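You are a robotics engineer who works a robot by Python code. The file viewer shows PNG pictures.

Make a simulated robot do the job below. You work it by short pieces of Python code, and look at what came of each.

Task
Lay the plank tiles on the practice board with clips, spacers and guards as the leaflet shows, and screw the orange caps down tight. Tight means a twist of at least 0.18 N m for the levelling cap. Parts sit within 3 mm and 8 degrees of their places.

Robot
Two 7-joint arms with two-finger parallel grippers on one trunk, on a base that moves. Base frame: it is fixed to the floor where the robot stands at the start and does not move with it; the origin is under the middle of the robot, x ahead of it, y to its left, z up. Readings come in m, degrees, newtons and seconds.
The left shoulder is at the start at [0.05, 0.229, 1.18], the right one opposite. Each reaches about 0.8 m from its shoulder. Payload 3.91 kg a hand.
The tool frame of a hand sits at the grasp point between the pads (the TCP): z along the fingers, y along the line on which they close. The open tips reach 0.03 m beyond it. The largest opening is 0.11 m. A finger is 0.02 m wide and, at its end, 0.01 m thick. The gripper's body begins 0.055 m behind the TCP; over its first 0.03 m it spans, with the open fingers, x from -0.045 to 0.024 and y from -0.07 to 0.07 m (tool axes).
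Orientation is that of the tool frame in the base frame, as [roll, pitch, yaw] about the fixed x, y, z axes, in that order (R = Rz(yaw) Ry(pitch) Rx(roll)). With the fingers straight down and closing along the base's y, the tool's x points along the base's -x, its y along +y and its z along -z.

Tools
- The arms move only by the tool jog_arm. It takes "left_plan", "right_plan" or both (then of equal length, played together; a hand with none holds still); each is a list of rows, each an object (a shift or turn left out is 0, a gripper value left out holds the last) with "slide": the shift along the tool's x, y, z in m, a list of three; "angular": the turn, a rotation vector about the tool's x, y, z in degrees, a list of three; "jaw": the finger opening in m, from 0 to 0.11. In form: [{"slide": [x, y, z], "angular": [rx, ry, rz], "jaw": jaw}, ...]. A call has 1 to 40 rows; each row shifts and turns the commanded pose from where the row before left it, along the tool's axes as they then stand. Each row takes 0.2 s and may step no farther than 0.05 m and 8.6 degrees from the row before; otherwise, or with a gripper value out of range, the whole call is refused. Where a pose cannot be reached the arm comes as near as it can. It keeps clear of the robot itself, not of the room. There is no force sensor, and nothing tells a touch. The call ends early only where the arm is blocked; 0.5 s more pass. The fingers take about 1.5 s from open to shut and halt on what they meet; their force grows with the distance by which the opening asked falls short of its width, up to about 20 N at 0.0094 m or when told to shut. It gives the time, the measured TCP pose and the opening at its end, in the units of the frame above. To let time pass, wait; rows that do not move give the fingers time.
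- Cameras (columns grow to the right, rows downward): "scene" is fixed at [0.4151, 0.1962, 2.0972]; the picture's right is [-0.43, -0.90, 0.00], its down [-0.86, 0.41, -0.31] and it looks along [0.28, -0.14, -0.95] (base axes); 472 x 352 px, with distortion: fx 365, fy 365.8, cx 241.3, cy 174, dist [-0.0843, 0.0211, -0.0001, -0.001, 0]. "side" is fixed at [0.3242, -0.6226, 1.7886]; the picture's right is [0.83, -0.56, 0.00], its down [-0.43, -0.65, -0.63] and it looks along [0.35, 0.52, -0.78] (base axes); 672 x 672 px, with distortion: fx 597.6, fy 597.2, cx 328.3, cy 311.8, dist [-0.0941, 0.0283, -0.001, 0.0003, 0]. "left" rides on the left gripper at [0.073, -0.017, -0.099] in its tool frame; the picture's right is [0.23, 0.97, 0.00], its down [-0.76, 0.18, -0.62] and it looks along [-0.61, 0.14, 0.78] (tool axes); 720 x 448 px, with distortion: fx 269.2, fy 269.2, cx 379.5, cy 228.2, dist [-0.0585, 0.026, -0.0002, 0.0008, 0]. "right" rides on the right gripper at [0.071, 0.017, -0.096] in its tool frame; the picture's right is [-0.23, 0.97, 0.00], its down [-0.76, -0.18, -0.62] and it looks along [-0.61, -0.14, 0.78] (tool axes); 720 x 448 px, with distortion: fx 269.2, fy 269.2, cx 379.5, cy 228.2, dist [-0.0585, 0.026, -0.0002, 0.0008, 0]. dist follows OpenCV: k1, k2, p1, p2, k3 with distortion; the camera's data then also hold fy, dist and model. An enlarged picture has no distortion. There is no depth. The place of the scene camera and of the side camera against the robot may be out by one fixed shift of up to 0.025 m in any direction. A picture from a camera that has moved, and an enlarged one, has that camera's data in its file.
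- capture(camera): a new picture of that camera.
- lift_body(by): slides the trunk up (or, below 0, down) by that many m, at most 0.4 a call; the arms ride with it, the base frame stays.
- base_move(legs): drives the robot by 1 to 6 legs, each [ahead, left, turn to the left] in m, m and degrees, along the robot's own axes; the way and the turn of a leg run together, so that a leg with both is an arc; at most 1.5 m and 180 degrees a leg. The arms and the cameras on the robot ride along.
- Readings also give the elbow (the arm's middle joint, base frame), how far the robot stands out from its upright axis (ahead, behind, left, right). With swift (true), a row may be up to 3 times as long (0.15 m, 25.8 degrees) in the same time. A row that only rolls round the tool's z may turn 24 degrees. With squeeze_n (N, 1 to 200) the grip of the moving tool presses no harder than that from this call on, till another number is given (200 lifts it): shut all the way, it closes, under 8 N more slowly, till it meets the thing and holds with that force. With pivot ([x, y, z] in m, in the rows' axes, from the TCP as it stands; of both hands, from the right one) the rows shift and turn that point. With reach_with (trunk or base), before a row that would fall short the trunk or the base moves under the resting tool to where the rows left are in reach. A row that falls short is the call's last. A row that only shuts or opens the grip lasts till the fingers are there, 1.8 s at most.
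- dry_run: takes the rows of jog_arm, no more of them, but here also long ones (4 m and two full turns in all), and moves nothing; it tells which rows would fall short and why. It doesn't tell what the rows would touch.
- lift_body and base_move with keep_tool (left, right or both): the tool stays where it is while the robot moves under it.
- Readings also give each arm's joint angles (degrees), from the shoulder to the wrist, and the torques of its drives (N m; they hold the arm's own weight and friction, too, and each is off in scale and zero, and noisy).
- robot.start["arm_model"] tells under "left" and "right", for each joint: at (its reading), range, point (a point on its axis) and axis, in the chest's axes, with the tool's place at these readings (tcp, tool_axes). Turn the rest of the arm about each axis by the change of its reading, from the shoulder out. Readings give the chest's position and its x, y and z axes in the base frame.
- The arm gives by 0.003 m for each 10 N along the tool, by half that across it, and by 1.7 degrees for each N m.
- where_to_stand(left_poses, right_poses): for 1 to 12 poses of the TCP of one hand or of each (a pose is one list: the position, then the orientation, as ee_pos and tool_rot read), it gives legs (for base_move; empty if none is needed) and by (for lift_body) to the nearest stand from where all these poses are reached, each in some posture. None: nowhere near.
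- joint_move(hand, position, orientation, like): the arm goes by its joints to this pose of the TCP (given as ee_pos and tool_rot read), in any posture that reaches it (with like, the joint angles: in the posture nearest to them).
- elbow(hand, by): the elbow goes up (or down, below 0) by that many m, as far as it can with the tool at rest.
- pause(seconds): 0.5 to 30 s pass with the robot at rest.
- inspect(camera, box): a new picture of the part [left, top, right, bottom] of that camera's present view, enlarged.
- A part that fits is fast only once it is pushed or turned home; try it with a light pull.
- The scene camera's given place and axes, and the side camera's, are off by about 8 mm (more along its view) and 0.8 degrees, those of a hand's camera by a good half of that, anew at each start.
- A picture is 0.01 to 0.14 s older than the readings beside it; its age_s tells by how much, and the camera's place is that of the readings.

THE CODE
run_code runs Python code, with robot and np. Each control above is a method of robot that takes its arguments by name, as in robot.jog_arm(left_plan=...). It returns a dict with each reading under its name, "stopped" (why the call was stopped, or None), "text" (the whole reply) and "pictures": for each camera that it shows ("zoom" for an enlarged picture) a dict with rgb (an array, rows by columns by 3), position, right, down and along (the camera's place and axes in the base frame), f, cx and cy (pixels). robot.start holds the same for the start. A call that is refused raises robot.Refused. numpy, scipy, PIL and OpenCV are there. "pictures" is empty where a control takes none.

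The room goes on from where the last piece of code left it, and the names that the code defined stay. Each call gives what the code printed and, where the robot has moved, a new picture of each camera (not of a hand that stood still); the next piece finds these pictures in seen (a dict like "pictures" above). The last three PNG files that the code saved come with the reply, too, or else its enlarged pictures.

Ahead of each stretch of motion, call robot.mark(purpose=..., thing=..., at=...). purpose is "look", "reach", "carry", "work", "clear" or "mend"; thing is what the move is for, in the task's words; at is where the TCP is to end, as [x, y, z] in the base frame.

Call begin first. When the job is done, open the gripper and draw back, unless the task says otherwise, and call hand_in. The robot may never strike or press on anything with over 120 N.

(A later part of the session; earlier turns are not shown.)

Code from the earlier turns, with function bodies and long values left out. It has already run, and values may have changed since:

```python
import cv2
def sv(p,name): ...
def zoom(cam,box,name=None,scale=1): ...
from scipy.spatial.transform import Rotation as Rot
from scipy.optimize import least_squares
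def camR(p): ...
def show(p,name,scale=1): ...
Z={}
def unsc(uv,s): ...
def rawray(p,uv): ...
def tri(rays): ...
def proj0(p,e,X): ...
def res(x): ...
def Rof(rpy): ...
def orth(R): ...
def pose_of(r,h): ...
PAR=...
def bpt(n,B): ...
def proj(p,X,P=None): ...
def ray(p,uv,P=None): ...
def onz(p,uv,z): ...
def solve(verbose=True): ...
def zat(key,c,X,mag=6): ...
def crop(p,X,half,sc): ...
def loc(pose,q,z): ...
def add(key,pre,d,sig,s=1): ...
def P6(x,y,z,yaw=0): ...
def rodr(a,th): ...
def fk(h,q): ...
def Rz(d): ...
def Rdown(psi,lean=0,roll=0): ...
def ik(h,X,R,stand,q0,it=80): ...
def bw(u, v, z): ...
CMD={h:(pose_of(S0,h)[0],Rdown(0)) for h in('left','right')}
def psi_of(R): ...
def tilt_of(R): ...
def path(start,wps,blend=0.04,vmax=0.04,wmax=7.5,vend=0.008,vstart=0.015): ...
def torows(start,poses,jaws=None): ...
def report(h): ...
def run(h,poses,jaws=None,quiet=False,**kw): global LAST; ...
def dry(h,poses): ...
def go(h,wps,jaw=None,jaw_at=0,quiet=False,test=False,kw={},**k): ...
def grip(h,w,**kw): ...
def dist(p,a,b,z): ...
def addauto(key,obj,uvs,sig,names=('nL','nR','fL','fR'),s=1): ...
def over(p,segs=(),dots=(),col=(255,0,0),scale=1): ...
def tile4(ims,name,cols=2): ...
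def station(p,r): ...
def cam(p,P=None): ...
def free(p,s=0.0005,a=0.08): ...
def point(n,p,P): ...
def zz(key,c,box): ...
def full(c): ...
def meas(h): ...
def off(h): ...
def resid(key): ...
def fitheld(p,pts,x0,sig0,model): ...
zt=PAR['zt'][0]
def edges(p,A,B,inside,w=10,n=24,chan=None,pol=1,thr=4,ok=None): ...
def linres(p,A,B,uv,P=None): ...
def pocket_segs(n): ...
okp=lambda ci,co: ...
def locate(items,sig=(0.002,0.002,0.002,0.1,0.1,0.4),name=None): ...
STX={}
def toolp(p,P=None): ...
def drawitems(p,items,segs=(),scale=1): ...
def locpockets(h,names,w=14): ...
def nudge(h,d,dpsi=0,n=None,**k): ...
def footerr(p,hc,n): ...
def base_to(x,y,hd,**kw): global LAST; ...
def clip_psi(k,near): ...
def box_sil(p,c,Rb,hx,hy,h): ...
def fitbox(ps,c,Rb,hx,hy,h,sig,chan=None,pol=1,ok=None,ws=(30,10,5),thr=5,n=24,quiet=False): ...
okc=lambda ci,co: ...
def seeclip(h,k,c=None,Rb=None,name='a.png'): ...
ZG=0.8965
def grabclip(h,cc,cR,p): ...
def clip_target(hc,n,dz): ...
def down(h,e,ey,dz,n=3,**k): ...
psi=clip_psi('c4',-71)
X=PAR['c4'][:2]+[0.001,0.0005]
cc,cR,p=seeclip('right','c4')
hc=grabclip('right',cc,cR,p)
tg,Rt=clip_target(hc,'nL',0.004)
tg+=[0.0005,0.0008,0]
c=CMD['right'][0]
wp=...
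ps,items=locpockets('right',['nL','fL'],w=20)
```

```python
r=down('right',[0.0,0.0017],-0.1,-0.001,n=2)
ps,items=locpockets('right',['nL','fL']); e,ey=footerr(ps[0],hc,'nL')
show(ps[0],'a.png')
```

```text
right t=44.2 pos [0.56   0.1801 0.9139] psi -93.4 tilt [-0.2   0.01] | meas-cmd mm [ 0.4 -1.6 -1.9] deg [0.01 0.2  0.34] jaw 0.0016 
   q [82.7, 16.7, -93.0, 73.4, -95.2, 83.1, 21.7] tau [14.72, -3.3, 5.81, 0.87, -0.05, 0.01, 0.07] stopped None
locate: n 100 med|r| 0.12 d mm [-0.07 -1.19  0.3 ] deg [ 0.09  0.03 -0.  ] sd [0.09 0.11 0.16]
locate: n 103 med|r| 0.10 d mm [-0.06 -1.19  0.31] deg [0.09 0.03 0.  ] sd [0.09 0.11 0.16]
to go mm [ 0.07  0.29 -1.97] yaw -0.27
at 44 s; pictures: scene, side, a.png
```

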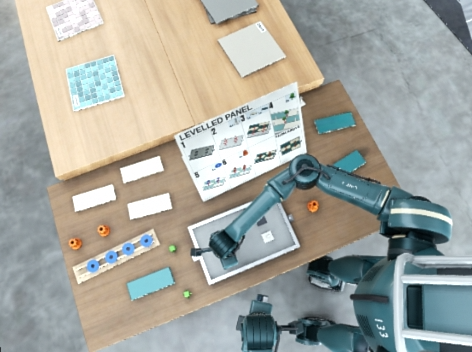

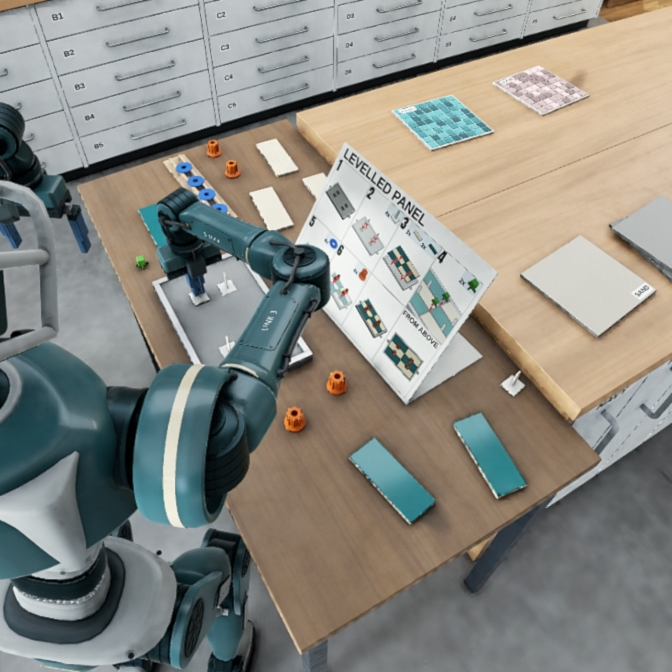

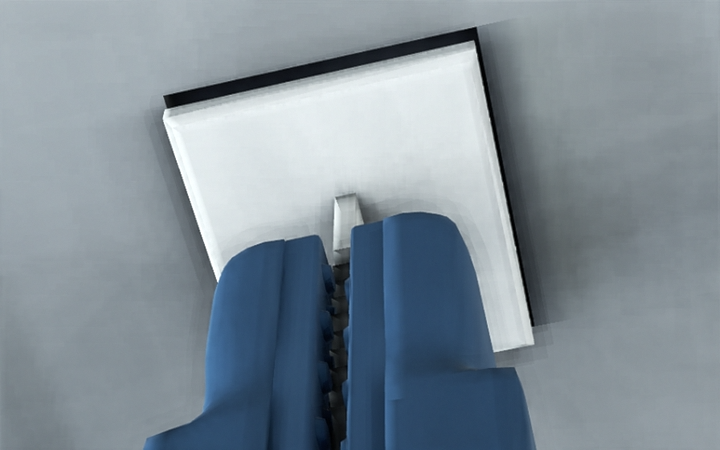

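```python
r=down('right',[0.0,0.0001],-0.2,-0.007)
ps,items=locpockets('right',['nL','fL']); e,ey=footerr(ps[0],hc,'nL')
show(ps[0],'a.png')
```

```text
right t=45.2 pos [0.5591 0.1801 0.9089] psi -94.0 tilt [-0.1   0.01] | meas-cmd mm [-0.5 -1.7  0.1] deg [ 0.01  0.1  -0.06] jaw 0.0016 
   q [82.1, 16.5, -93.3, 72.9, -95.6, 82.5, 22.1] tau [13.21, -2.93, 4.79, 1.33, -0.11, -0.21, 0.13] stopped None
locate: n 105 med|r| 0.11 d mm [-0.11 -1.    0.04] deg [ 0.05  0.02 -0.01] sd [0.06 0.14 0.08]
locate: n 107 med|r| 0.10 d mm [-0.11 -1.06  0.04] deg [0.08 0.02 0.01] sd [0.06 0.14 0.08]
to go mm [0.17 0.17 3.89] yaw 0.28
at 45 s; pictures: scene, right, side, a.png
```

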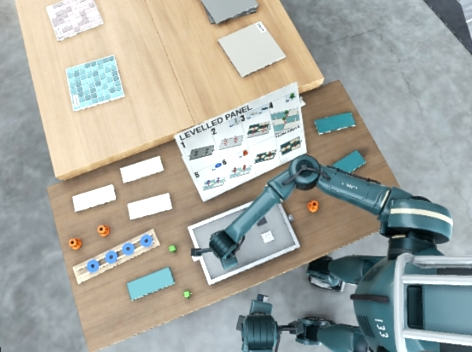

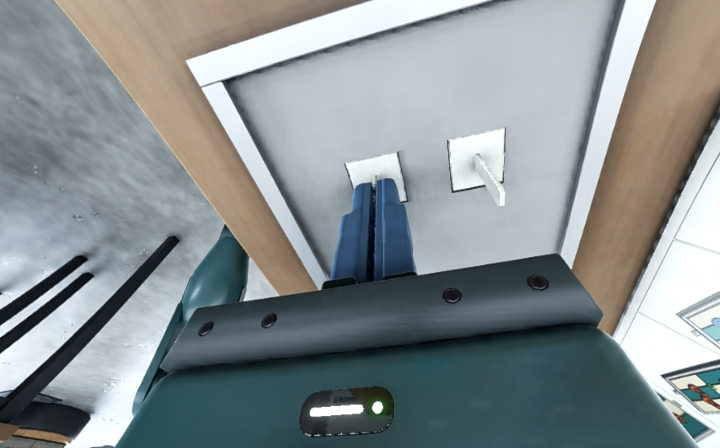

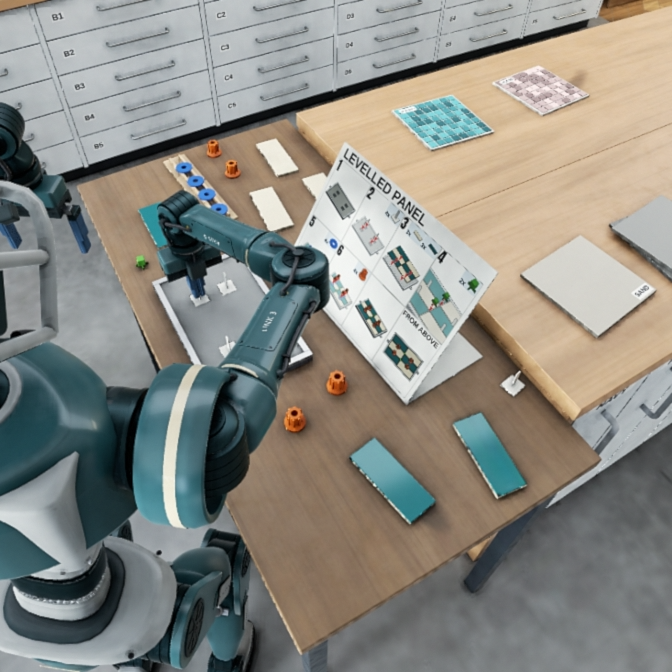

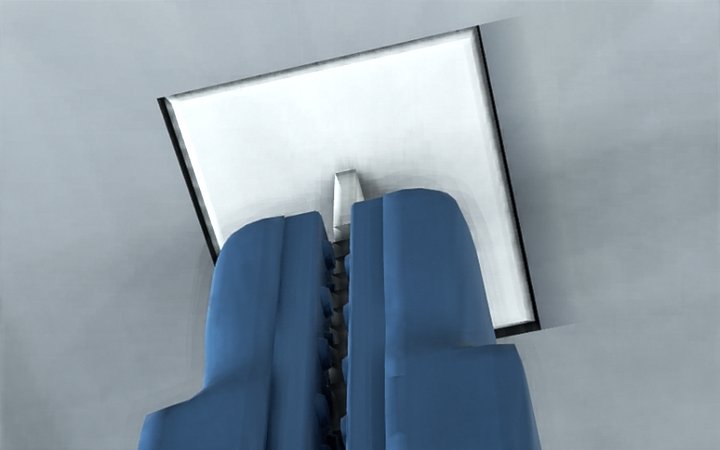

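```python
robot.mark(purpose='clear',thing='clip',at=[0.56,0.18,0.98])
r=grip('right',0.022,quiet=True)
psi=clip_psi('c3',-173); X=PAR['c3'][:2]+[0.002,-0.0015]; c=CMD['right'][0]; print(psi,X)
robot.mark(purpose='reach',thing='clip',at=[float(X[0]),float(X[1]),ZG])
wp=[(np.r_[c[:2],0.975],CMD['right'][1]),(np.array([0.67,-0.16,0.975]),Rdown(-105)),(np.array([0.77,-0.41,0.965]),Rdown(-135)),(np.array([0.94,-0.39,0.95]),Rdown(psi)),(np.r_[X,0.945],Rdown(psi))]
go('right',wp,test=True,blend=[0.03,0.15,0.08,0.03])
r=go('right',wp,blend=[0.03,0.15,0.08,0.03],vend=0.008)
cc,cR,p=seeclip('right','c3',np.r_[X,zt],Rz(np.degrees(PAR['c3'][2])))
show(zat('t','side',[0.93,-0.28,1.05],3),'b.png')
```

```text
-173.3961841845428 [ 0.9591 -0.3256]
26 rows
every row is in reach
right t=51.7 pos [ 0.9581 -0.3271  0.9437] psi -173.1 tilt [-0.06 -0.31] | meas-cmd mm [-1.  -1.5 -1.3] deg [-0.31  0.06  0.3 ] jaw 0.0216 
   q [83.4, 78.3, -91.8, 50.3, -85.9, 82.9, 16.1] tau [7.86, -1.16, 4.65, 0.01, -0.12, 0.11, 0.11] stopped None
fitbox n [18, 24, 20, 24] med 0.22 d mm [ 0.06  0.42 -0.58] deg [ 0.06 -3.07 -0.15]
clip in tool mm [ 1.22 -2.95 94.96] yaw err -0.36 world [ 0.9592 -0.3251  0.8491]
at 52 s; pictures: scene, right, side, a.png, b.png
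```

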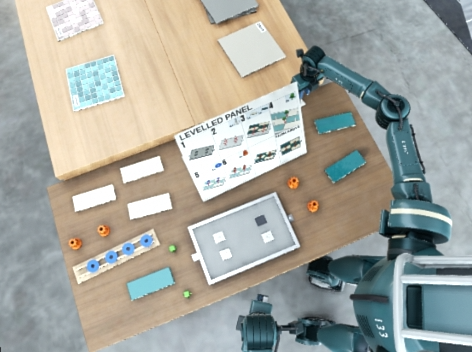

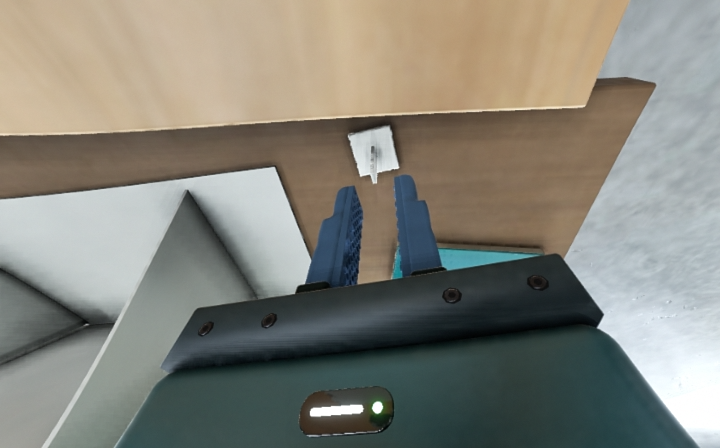

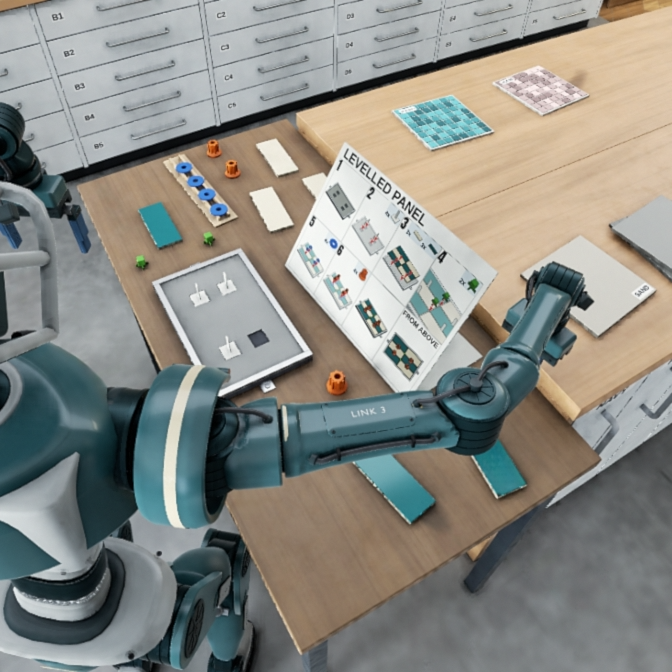

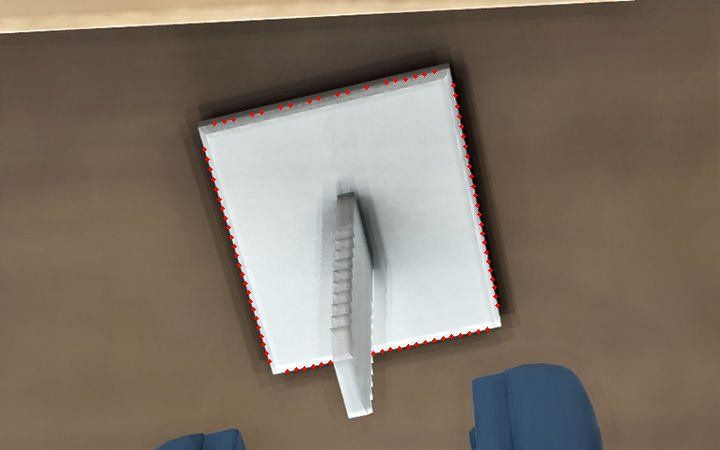

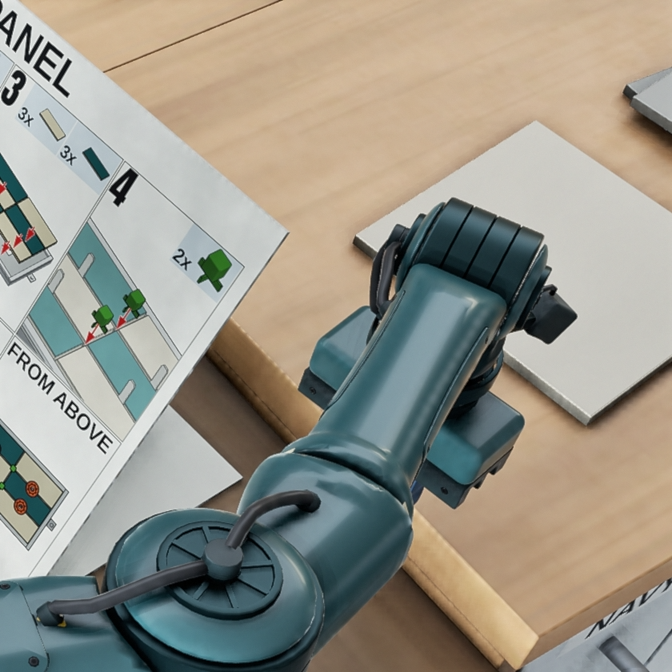

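```python
def fitbox(ps,c,Rb,hx,hy,h,sig,chan=None,pol=1,ok=None,ws=(30,10,5),thr=5,n=24,quiet=False,top=False):
    x=np.zeros(6); s=np.r_[sig[:3],np.radians(sig[3:])]
    def W(x,q): return c+x[:3]+Rot.from_rotvec(x[3:]).as_matrix()@Rb@q
    rob=lambda r,k: np.sign(r)*k*np.sqrt(np.log1p((r/k)**2))
    for w in ws:
        it=[]
        for p in ps:
            for a,b in box_sil(p,c,Rb,hx,hy,h):
                if top: a[2]=b[2]=h
                it.append((p,a,b,edges(p,W(x,a),W(x,b),W(x,np.array([0,0,a[2]])),w=w,n=n,chan=chan,pol=pol,thr=thr,ok=ok)))
        for k in (w/2,1.5):
            f=lambda x:np.r_[rob(np.concatenate([linres(p,W(x,a),W(x,b),uv) for p,a,b,uv in it if len(uv)]),k)/3,x/s]
            so=least_squares(f,x,x_scale=0.01); x=so.x
    if not quiet: print('fitbox n',[len(i[3]) for i in it if len(i[3])],'med %.2f'%np.median(np.abs(so.fun[:-6]*3)),'d mm',(x[:3]*1e3).round(2),'deg',np.degrees(x[3:]).round(2))
    return c+x[:3],Rot.from_rotvec(x[3:]).as_matrix()@Rb,[(p,W(x,a),W(x,b),uv) for p,a,b,uv in it]
okc=lambda ci,co: ci.mean()>70 and co[2]<co[0]-3 and co.mean()<0.8*ci.mean()
t,R=toolp(p); d=np.r_[cc[:2]-t[:2],ZG-CMD['right'][0][2]]+[-0.0005,-0.0005,0]
r=go('right',[(CMD['right'][0]+d*[1,1,0.2],CMD['right'][1]),(CMD['right'][0]+d,CMD['right'][1])],vmax=0.02,vend=0.006)
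cc,cR,p=seeclip('right','c3',np.r_[cc[:2],zt],Rz(np.degrees(PAR['c3'][2])))
```

```text
right t=52.9 pos [ 0.9601 -0.3247  0.8972] psi -173.1 tilt [-0.06 -0.31] | meas-cmd mm [ 0.8 -1.3  0.7] deg [-0.31  0.06  0.3 ] jaw 0.0216 
   q [76.1, 75.5, -92.8, 46.5, -81.3, 76.0, 14.4] tau [7.85, 0.88, 4.2, -0.48, -0.06, -0.01, 0.09] stopped None
fitbox n [24, 13, 10] med 0.17 d mm [-1.77  1.92 -3.05] deg [ 0.   -0.01 -0.07]
clip in tool mm [-2.54 -1.64 50.7 ] yaw err -0.33 world [ 0.9574 -0.3232  0.8466]
at 53 s; pictures: scene, right, side, a.png
```

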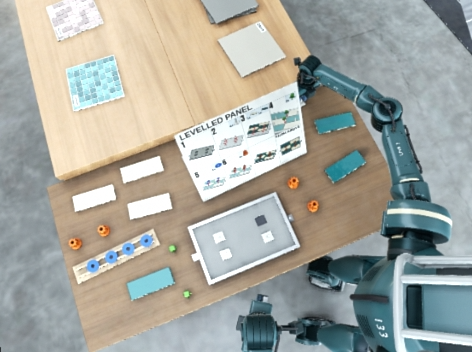

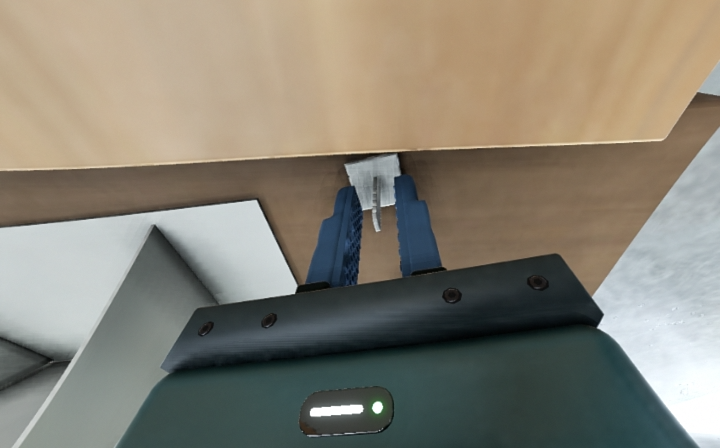

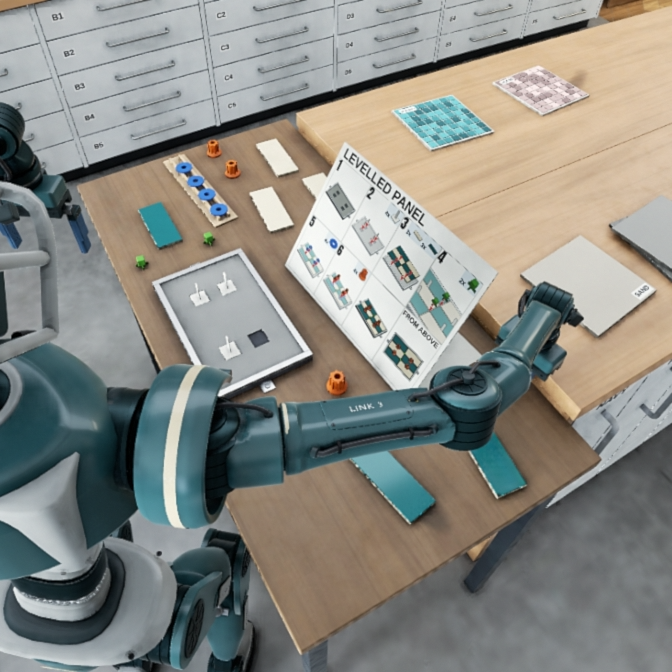

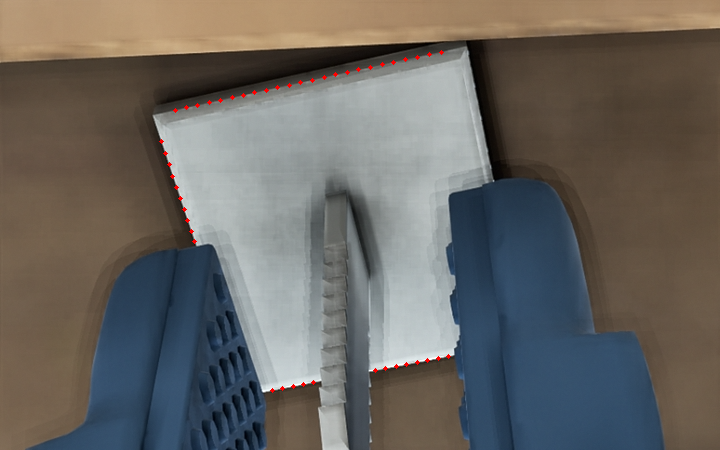

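```python
C=PAR['CD']
hc0=fitheld(p,[([C[1],-C[0],0],(154,105)),([C[1],C[0],0],(466,41)),([C[1],-C[0],-C[2]],(153,115))],np.r_[0,0,0.0477,0,0,0],np.r_[0.003,0.003,0.001,0.003,0.003,0.02],None)
assert abs(hc0[1])<0.0015
r=grip('right',0.0)
zz('h3','right',[320,135,440,210]); 
hc=np.r_[hc0[0],-0.0002,hc0[2],0,0,0]
tg,Rt=clip_target(hc,'fR',0.006); tg+=[0.0003,0.001,0]; c=CMD['right'][0]
robot.mark(purpose='carry',thing='clip',at=[float(a) for a in tg])
wp=[(np.r_[c[:2],0.94],CMD['right'][1]),(np.array([0.93,-0.39,0.95]),CMD['right'][1]),(np.array([0.77,-0.41,0.97]),Rdown(-138)),(np.array([0.67,-0.18,0.98]),Rdown(-108)),(np.r_[tg[:2],0.975],Rt),(tg,Rt)]
r=go('right',wp,blend=[0.02,0.03,0.08,0.1,0.025],vend=0.005)
zz('h4','right',[320,135,440,210])
ps,items=locpockets('right',['fR','nR'],w=20); e,ey=footerr(ps[0],hc,'fR')
tile4([drawitems(p,items) for p in ps]+[Z['h3']['rgb'],Z['h4']['rgb']],'a.png')
```

```text
held [-0.38 -0.93 47.16] [-0.    0.01  0.9 ] res [ 1.   0.3 -0.6 -0.2 -0.4 -0.1]
right t=53.6 pos [ 0.9605 -0.3242  0.8971] psi -173.1 tilt [-0.06 -0.31] | meas-cmd mm [ 1.2 -0.8  0.6] deg [-0.31  0.06  0.3 ] jaw 0.0014 
   q [76.1, 75.4, -92.8, 46.3, -81.3, 76.0, 14.4] tau [7.52, 1.8, 4.2, -0.23, -0.04, 0.05, 0.12] stopped None
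right t=58.6 pos [0.6072 0.0223 0.9195] psi -93.7 tilt [-0.01 -0.2 ] | meas-cmd mm [-3.  -2.2  1.2] deg [-0.2   0.01 -0.05] jaw 0.0014 
   q [82.5, 47.5, -93.3, 107.2, -97.4, 83.3, 25.0] tau [11.3, -2.54, 5.87, 1.3, -0.13, -0.09, 0.12] stopped None
locate: n 93 med|r| 0.07 d mm [ 0.21 -0.14 -1.02] deg [ 0.05 -0.02 -0.05] sd [0.08 0.11 0.13]
locate: n 92 med|r| 0.07 d mm [ 0.21 -0.14 -1.02] deg [ 0.05 -0.01 -0.05] sd [0.08 0.11 0.13]
to go mm [ 2.34  1.97 -7.01] yaw 0.10
at 59 s; pictures: scene, right, side, a.png
```

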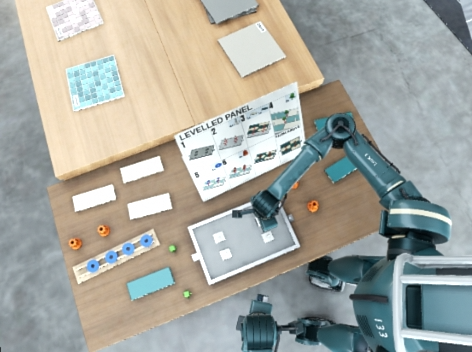

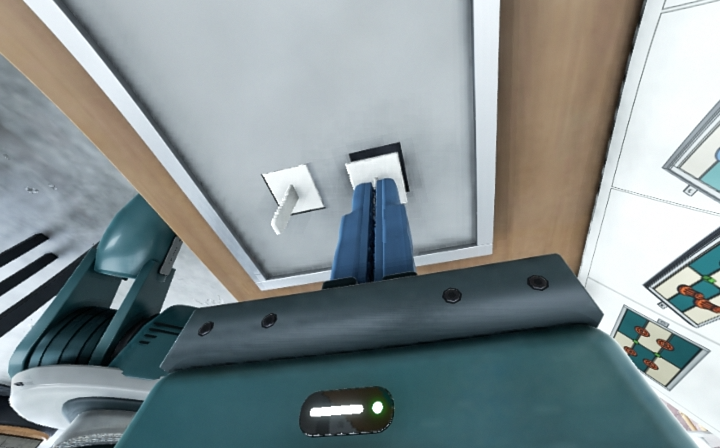

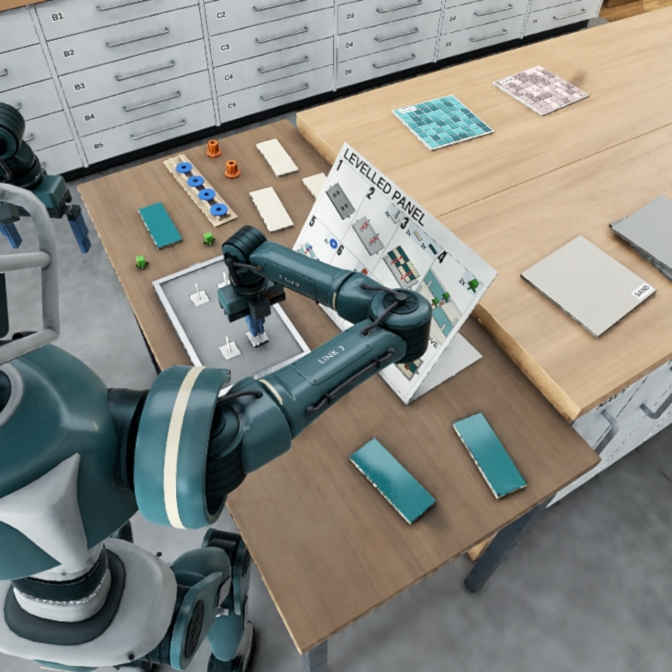

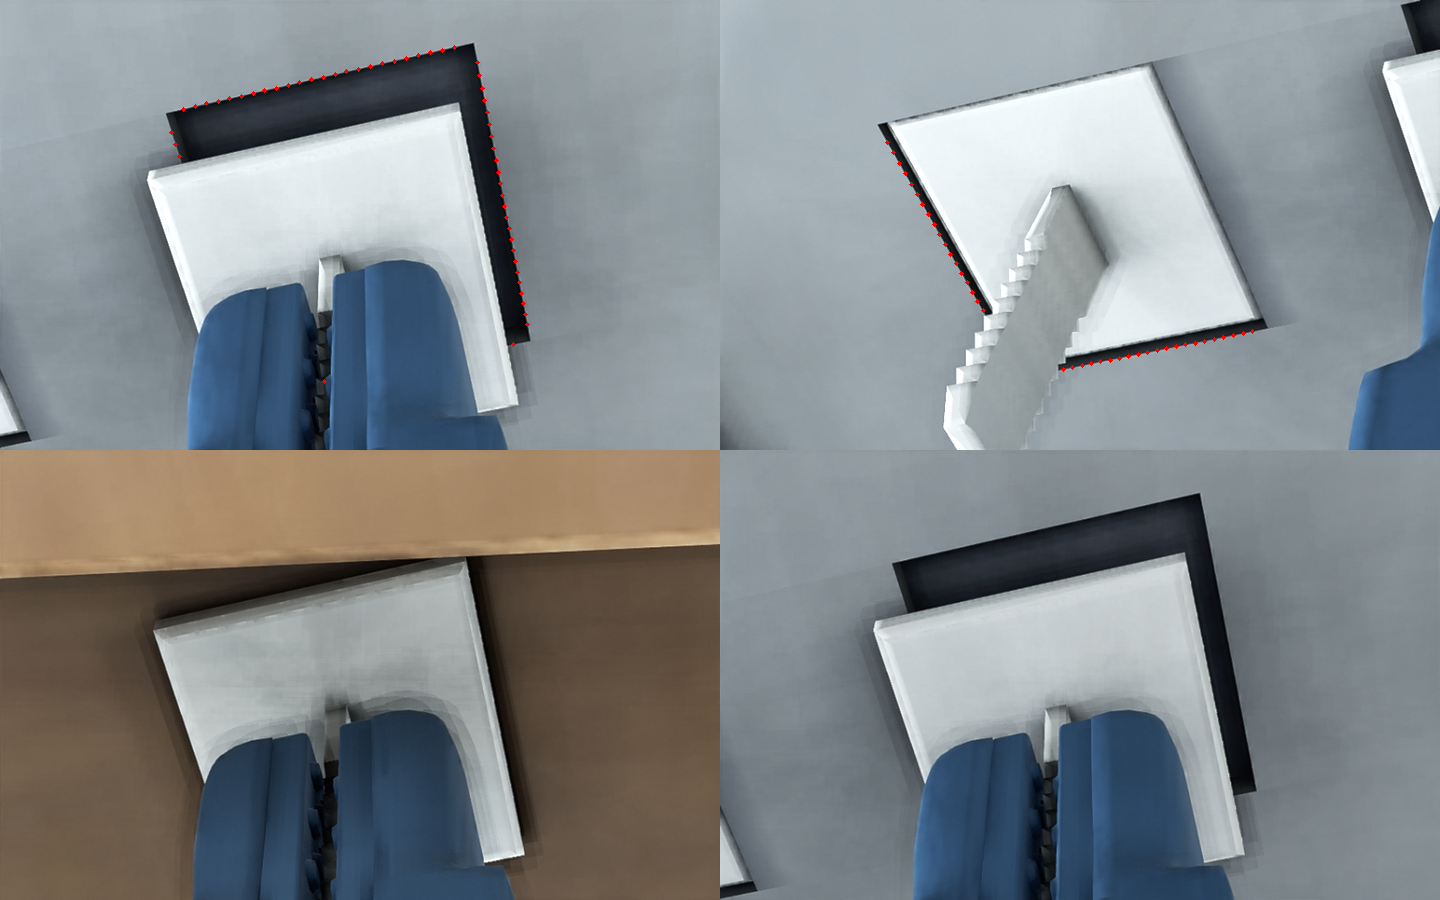

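```python
hc=fitheld(Z['h4'],[([C[1],-C[0],0],(155,171)),([C[1],C[0],0],(465,103)),([C[1],-C[0],-C[2]],(153,181)),([-C[1],C[0],-C[2]],(524,405))],np.r_[0,0,0.0475,0,0,0],np.r_[0.003,0.001,0.0005,0.003,0.005,0.01],None)
e,ey=footerr(ps[0],hc,'fR')
r=down('right',e*0.9,ey,e[2]+0.001)
ps,items=locpockets('right',['fR','nR']); e,ey=footerr(ps[0],hc,'fR')
show(ps[0],'a.png')
```

```text
held [-0.91 -0.25 47.21] [-0.    0.04  0.06] res [ 0.8  0.2 -1.  -0.3  0.5 -0.2 -0.3  0.1]
to go mm [ 2.42  2.49 -6.96] yaw 0.16
right t=59.6 pos [0.6108 0.0254 0.9135] psi -93.3 tilt [-0.01 -0.2 ] | meas-cmd mm [-1.6 -1.4  1.2] deg [-0.2   0.01  0.19] jaw 0.0014 
   q [81.9, 47.0, -93.5, 105.8, -97.8, 82.6, 23.9] tau [12.12, -1.82, 6.25, 1.84, 0.03, 0.12, 0.08] stopped None
locate: n 56 med|r| 0.16 d mm [-2.76 -1.73 -3.62] deg [ 0.03 -0.01 -0.22] sd [0.35 0.19 0.5 ]
locate: n 52 med|r| 0.27 d mm [-2.26 -1.47 -2.83] deg [ 0.06 -0.03 -0.39] sd [0.48 0.27 0.73]
to go mm [1.16 0.9  1.62] yaw 0.01
at 60 s; pictures: scene, right, side, a.png
```

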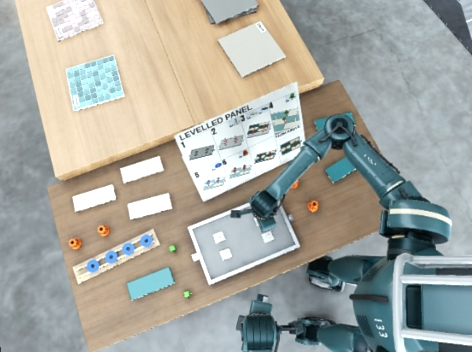

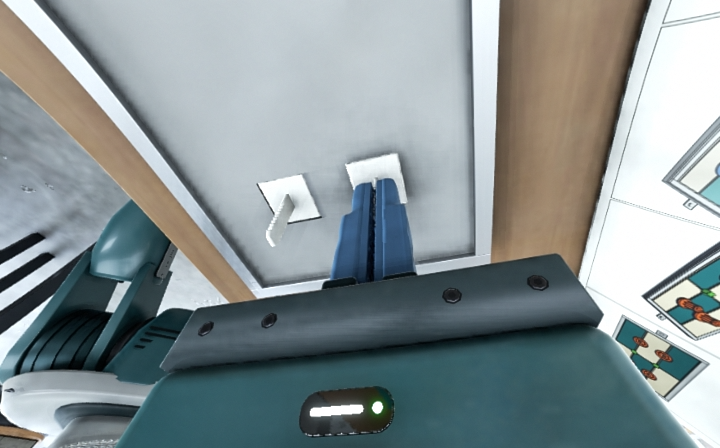

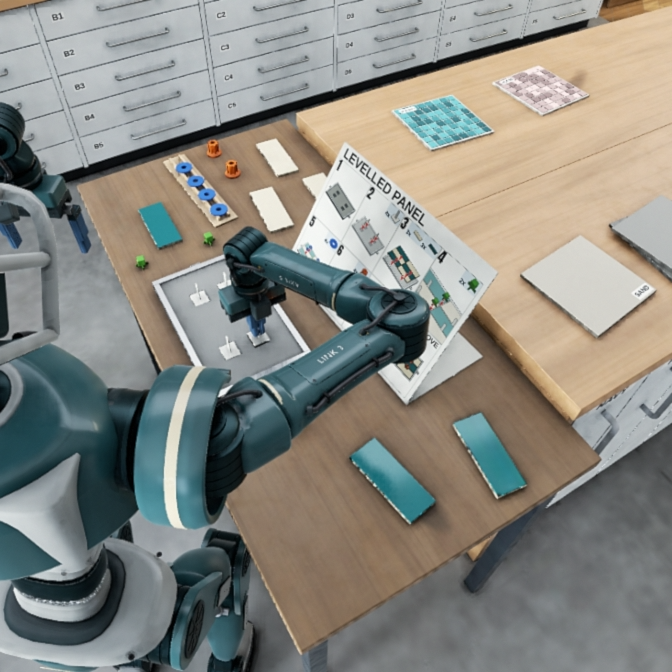

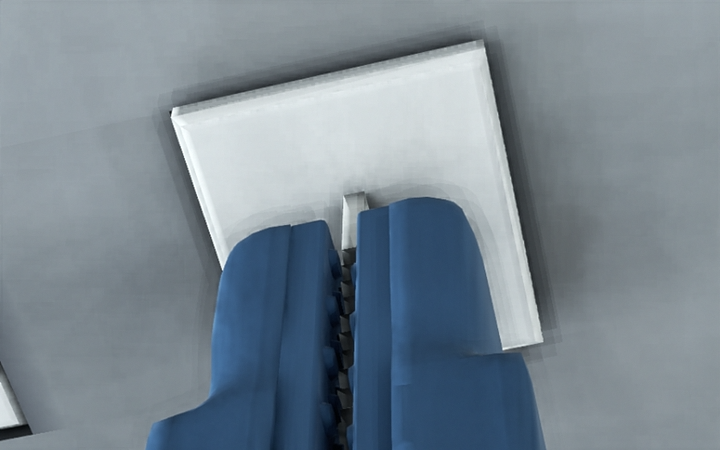

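```python
okf=lambda ci,co: ci.mean()>120 and co[2]<co[0]-15 and ci[2]>ci[0]-12
def frame_items(h,mag=3,w=12,spots=None):
    B=PAR['B']; c=[bpt('O_'+k,B) for k in('nL','fL','fR','nR')]; m=np.mean(c,0); f=full(h); items=[]; o=cam(f)[0]; pics=[]
    for i in range(4):
        A,Bp=c[i],c[(i+1)%4]; nrm=(A+Bp)/2-m; nrm/=np.linalg.norm(nrm)
        if nrm@(o-A)>0: continue
        ts=np.linspace(0,1,61); X=A+ts[:,None]*(Bp-A); oo,Rc,_=cam(f); q=(X-oo)@Rc; uv=proj(f,X)
        t_,R_=toolp(f); xl=(X-t_)@R_
        vis=(q[:,2]>0.03)&(np.abs(q[:,0]/q[:,2])<1.45)&(np.abs(q[:,1]/q[:,2])<0.95)&(uv[:,0]>8)&(uv[:,0]<712)&(uv[:,1]>8)&(xl[:,0]>-0.075)
        idx=np.where(vis)[0]
        if len(idx)<6: continue
        for part in np.array_split(idx,2):
            a,b=X[part[0]],X[part[-1]]; p=zat('t',h,(a+b)/2,mag); pics.append(p)
            items.append((p,a,b,edges(p,a,b,m,w=w,n=16,chan=(-1,0,1),pol=1,thr=3,ok=okf)))
    return pics,items
pics,fit_=frame_items('right')
p=ps[1]; STX.pop(p['st'],None)
it=[(p,A,B,edges(p,A,B,m,w=12,pol=-1,thr=6,ok=okp)) for A,B,m in pocket_segs('nR')]
locate(it,sig=(0.002,0.002,0.0005,0.05,0.05,0.1)); e,ey=footerr(ps[0],hc,'fR')
print([ (len(uv),np.median(linres(p,A,B,uv)).round(1)) for p,A,B,uv in fit_ if len(uv)])
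locate(it+fit_); e,ey=footerr(ps[0],hc,'fR')
print([ (len(uv),np.median(linres(p,A,B,uv)).round(1)) for p,A,B,uv in fit_ if len(uv)])
tile4([cv2.resize(drawitems(q,it+fit_),None,fx=0.5,fy=0.5,interpolation=cv2.INTER_AREA) for q in [ps[1]]+pics],'a.png',4)
```

```text
locate: n 41 med|r| 0.04 d mm [-0.27  0.73 -0.02] deg [-0.   -0.   -0.02] sd [0.34 0.32 0.49]
to go mm [-0.81 -1.24 -1.2 ] yaw -0.36
[(15, np.float64(-1.7)), (16, np.float64(-0.1)), (14, np.float64(0.2))]
locate: n 86 med|r| 0.11 d mm [-0.4   0.59 -0.45] deg [-0.01  0.09  0.04] sd [0.09 0.13 0.12]
to go mm [-0.6  -1.09 -0.77] yaw -0.42
[(15, np.float64(-0.2)), (16, np.float64(0.1)), (14, np.float64(0.1))]
at 60 s; pictures: a.png
```

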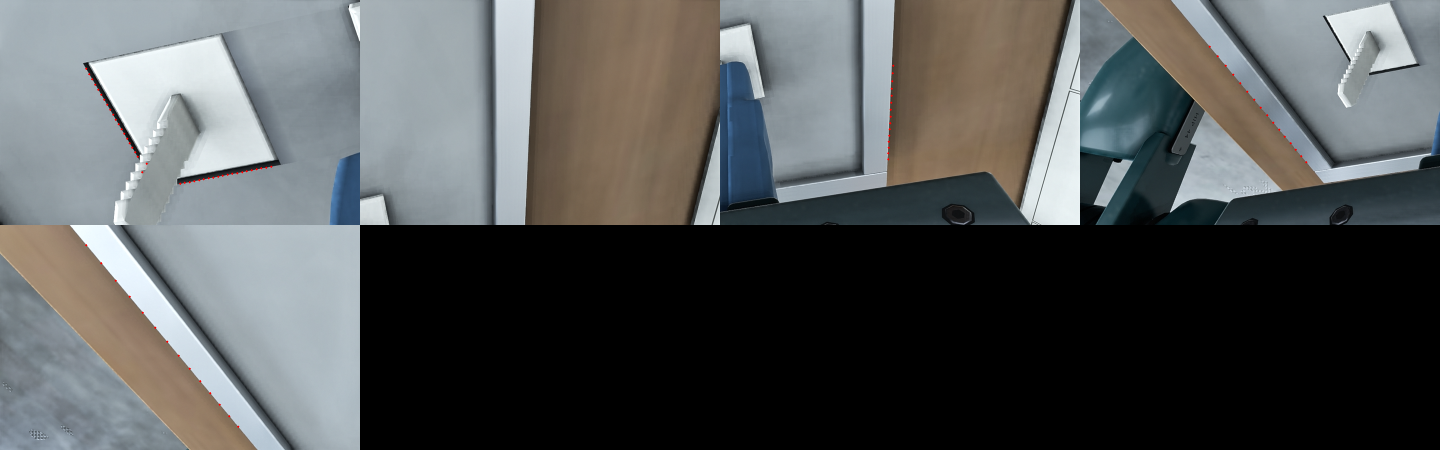

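```python
def locall(h,names,w=12):
    ps=[zat('t%d'%i,h,np.mean([s[0] for s in pocket_segs(n)],0)) for i,n in enumerate(names)]
    pics,fit_=frame_items(h,w=w)
    for ww in (w,5):
        items=[(p,A,B,edges(p,A,B,m,w=ww,pol=-1,thr=6,ok=okp)) for p,n in zip(ps,names) for A,B,m in pocket_segs(n)]
        locate(items+fit_)
    return ps,items
r=down('right',[-0.0006,-0.0011],-0.3,-0.0015)
ps,items=locall('right',['fR','nR']); e,ey=footerr(ps[0],hc,'fR')
show(ps[0],'a.png')
```

```text
right t=60.4 pos [0.6094 0.0253 0.9104] psi -93.7 tilt [-0.01 -0.2 ] | meas-cmd mm [-2.4 -0.4 -0.4] deg [-0.2   0.01  0.09] jaw 0.0014 
   q [81.6, 47.1, -93.6, 106.0, -98.1, 82.4, 24.5] tau [11.24, -2.71, 5.84, 1.26, -0.03, -0.03, 0.06] stopped None
locate: n 107 med|r| 0.08 d mm [ 0.18 -0.2   0.04] deg [ 0.12 -0.01 -0.09] sd [0.08 0.09 0.06]
locate: n 105 med|r| 0.08 d mm [ 0.18 -0.21  0.04] deg [ 0.12 -0.01 -0.09] sd [0.07 0.09 0.06]
to go mm [-0.13 -0.07  0.68] yaw 0.15
at 60 s; pictures: scene, side, a.png
```

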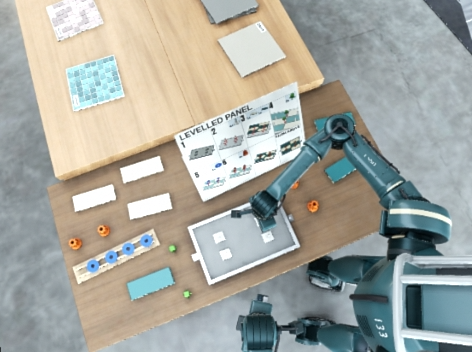

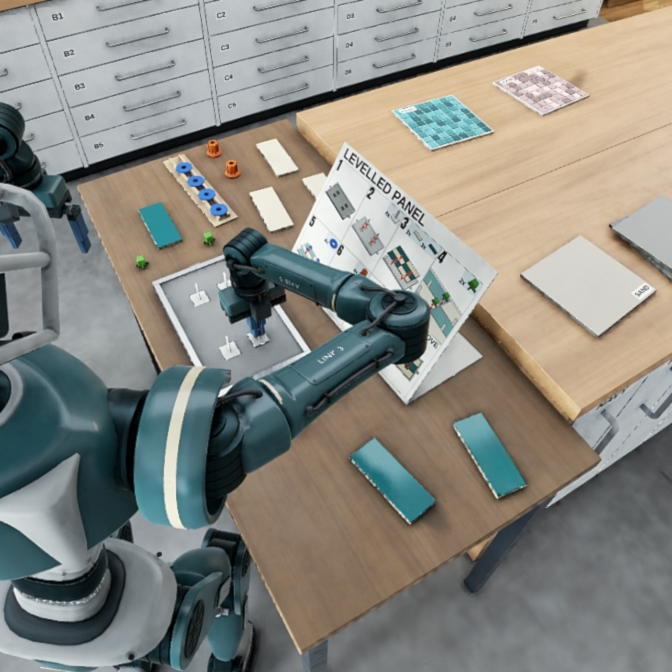

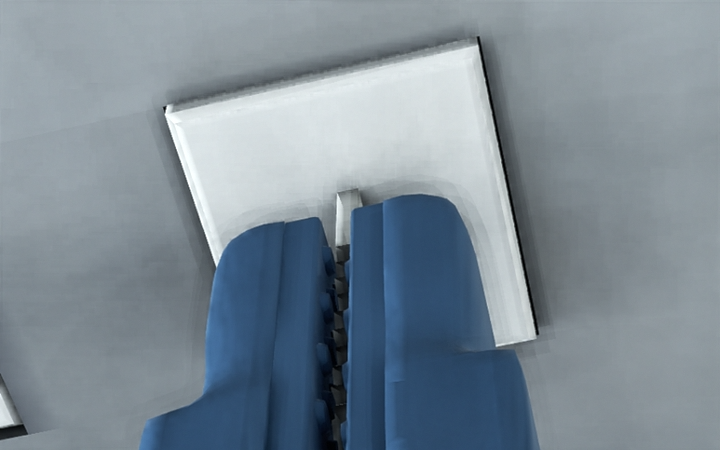

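```python
r=down('right',[-0.0001,0],0,-0.004)
ps,items=locall('right',['fR','nR']); e,ey=footerr(ps[0],hc,'fR')
t,R=toolp(ps[0]); Xc=t+R@np.array([0.07,0.018,-0.12])
a=zat('hs','side',Xc); b=zat('hc','scene',Xc)
def grid(p):
    segs=[(t+R@np.array([x,-0.01,z]),t+R@np.array([x,0.05,z])) for x in (0.1,0.12) for z in (-0.12,)]
    return over(p,segs=segs,dots=[cam(ps[0])[0]])
tile4([cv2.resize(ps[0]['rgb'],(672,420))[:351],np.pad(grid(b),((0,0),(0,200),(0,0)))],'a.png'); show(grid(a),'b.png')
```

```text
right t=61.2 pos [0.6105 0.0237 0.9082] psi -93.7 tilt [-0.02 -0.3 ] | meas-cmd mm [-1.2 -2.   1.4] deg [-0.3   0.02  0.09] jaw 0.0014 
   q [81.3, 47.0, -93.8, 105.8, -98.4, 82.2, 24.4] tau [10.78, -2.53, 5.49, 1.33, -0.24, -0.32, 0.14] stopped None
locate: n 143 med|r| 0.39 d mm [-0.29  0.49 -0.12] deg [ 0.09 -0.16 -0.06] sd [0.04 0.09 0.06]
locate: n 140 med|r| 0.39 d mm [-0.29  0.5  -0.13] deg [ 0.09 -0.16 -0.06] sd [0.04 0.08 0.06]
to go mm [-0.15  0.06  3.89] yaw 0.11
at 61 s; pictures: scene, right, side, a.png, b.png
```

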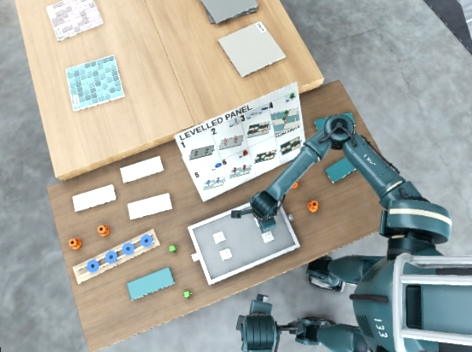

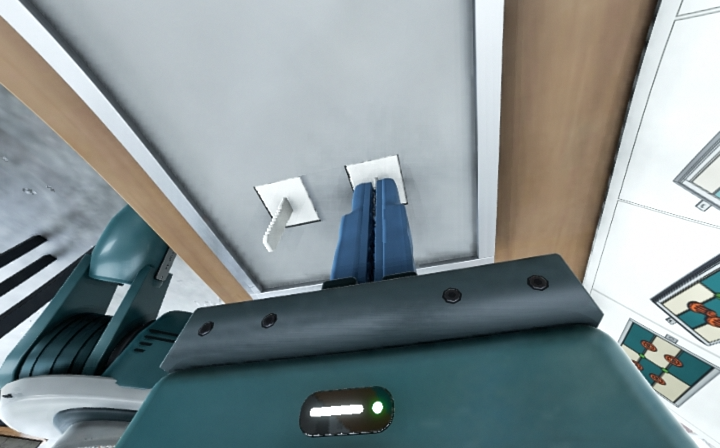

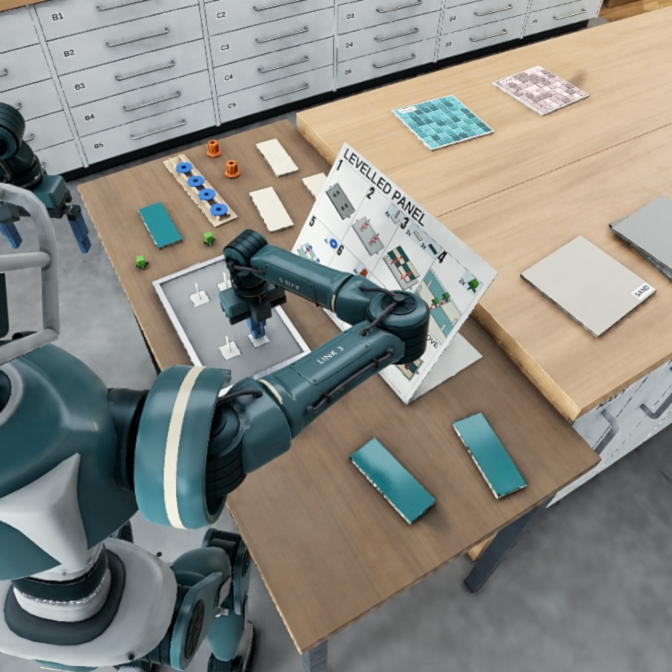

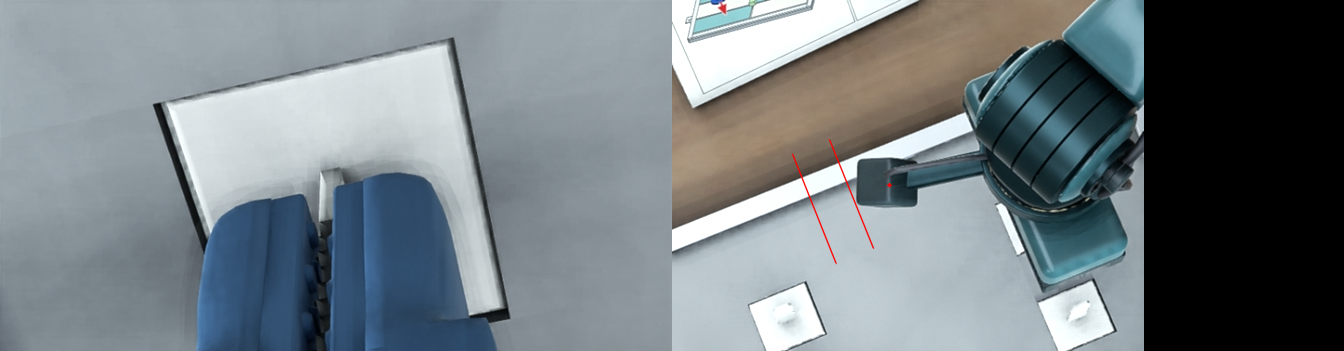

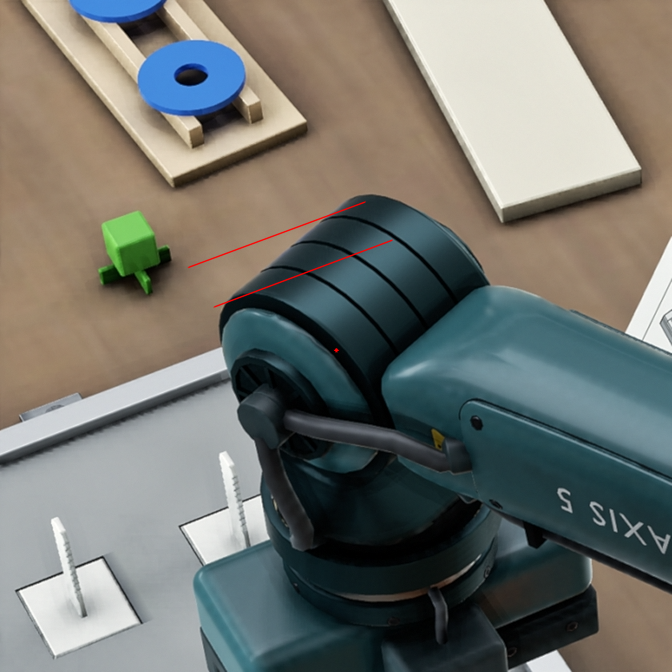

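```python
robot.mark(purpose='clear',thing='clip',at=[0.61,0.023,0.975])
r=grip('right',0.022,quiet=True)
TH=0.0077; OFFX=0.024
def tile_grip(k,near,d=0.002):
    a=np.degrees(PAR[k][2])+90; psi=a+180*np.round((near-a)/180); R=Rdown(psi)
    return np.r_[PAR[k][:2],zt+TH-d+0.03]+R@np.array([OFFX,0,0]),R
X,Rg=tile_grip('tA',-100); X+=[0.0015,-0.001,0]; c=CMD['right'][0]
robot.mark(purpose='reach',thing='teal tile',at=[float(a) for a in X])
wp=[(np.r_[c[:2],0.97],CMD['right'][1]),(np.array([0.68,-0.2,0.97]),Rdown(-96)),(np.array([0.76,-0.385,0.955]),Rdown(-99)),(np.r_[X[:2],0.93],Rg),(X,Rg)]
r=go('right',wp,blend=[0.03,0.1,0.06,0.025],vend=0.005,jaw=0.076,jaw_at=0.25)
def tilepics(h,c,Rb,mag=3.5):
    t,R=meas(h); s=np.sign((Rb[:,1]@R[:,0]))
    return [zat('t%d'%i,h,c+Rb@np.array([u,s*v,0.004]),mag) for i,(u,v) in enumerate([(0,0.062),(0,0.02),(0,-0.015)])]
okt=lambda ci,co: co[2]<co[0]-3 and not (ci[2]>ci[1]+18)
c0=np.r_[PAR['tA'][:2],zt]; Rb=Rz(np.degrees(PAR['tA'][2]))
pics=tilepics('right',c0,Rb)
tile4([p['rgb'] for p in pics],'a.png')
```

```text
right t=65.9 pos [ 0.8284 -0.3811  0.8845] psi -101.1 tilt [-0.02 -0.1 ] | meas-cmd mm [ 0.6  0.  -0.9] deg [-0.1   0.02  0.03] jaw 0.0753 
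   q [83.2, 104.3, -104.2, 91.0, -88.7, 69.2, -41.5] tau [2.0, -1.15, 5.68, 0.6, -0.02, -0.08, 0.15] stopped None
at 66 s; pictures: scene, right, side, a.png
```

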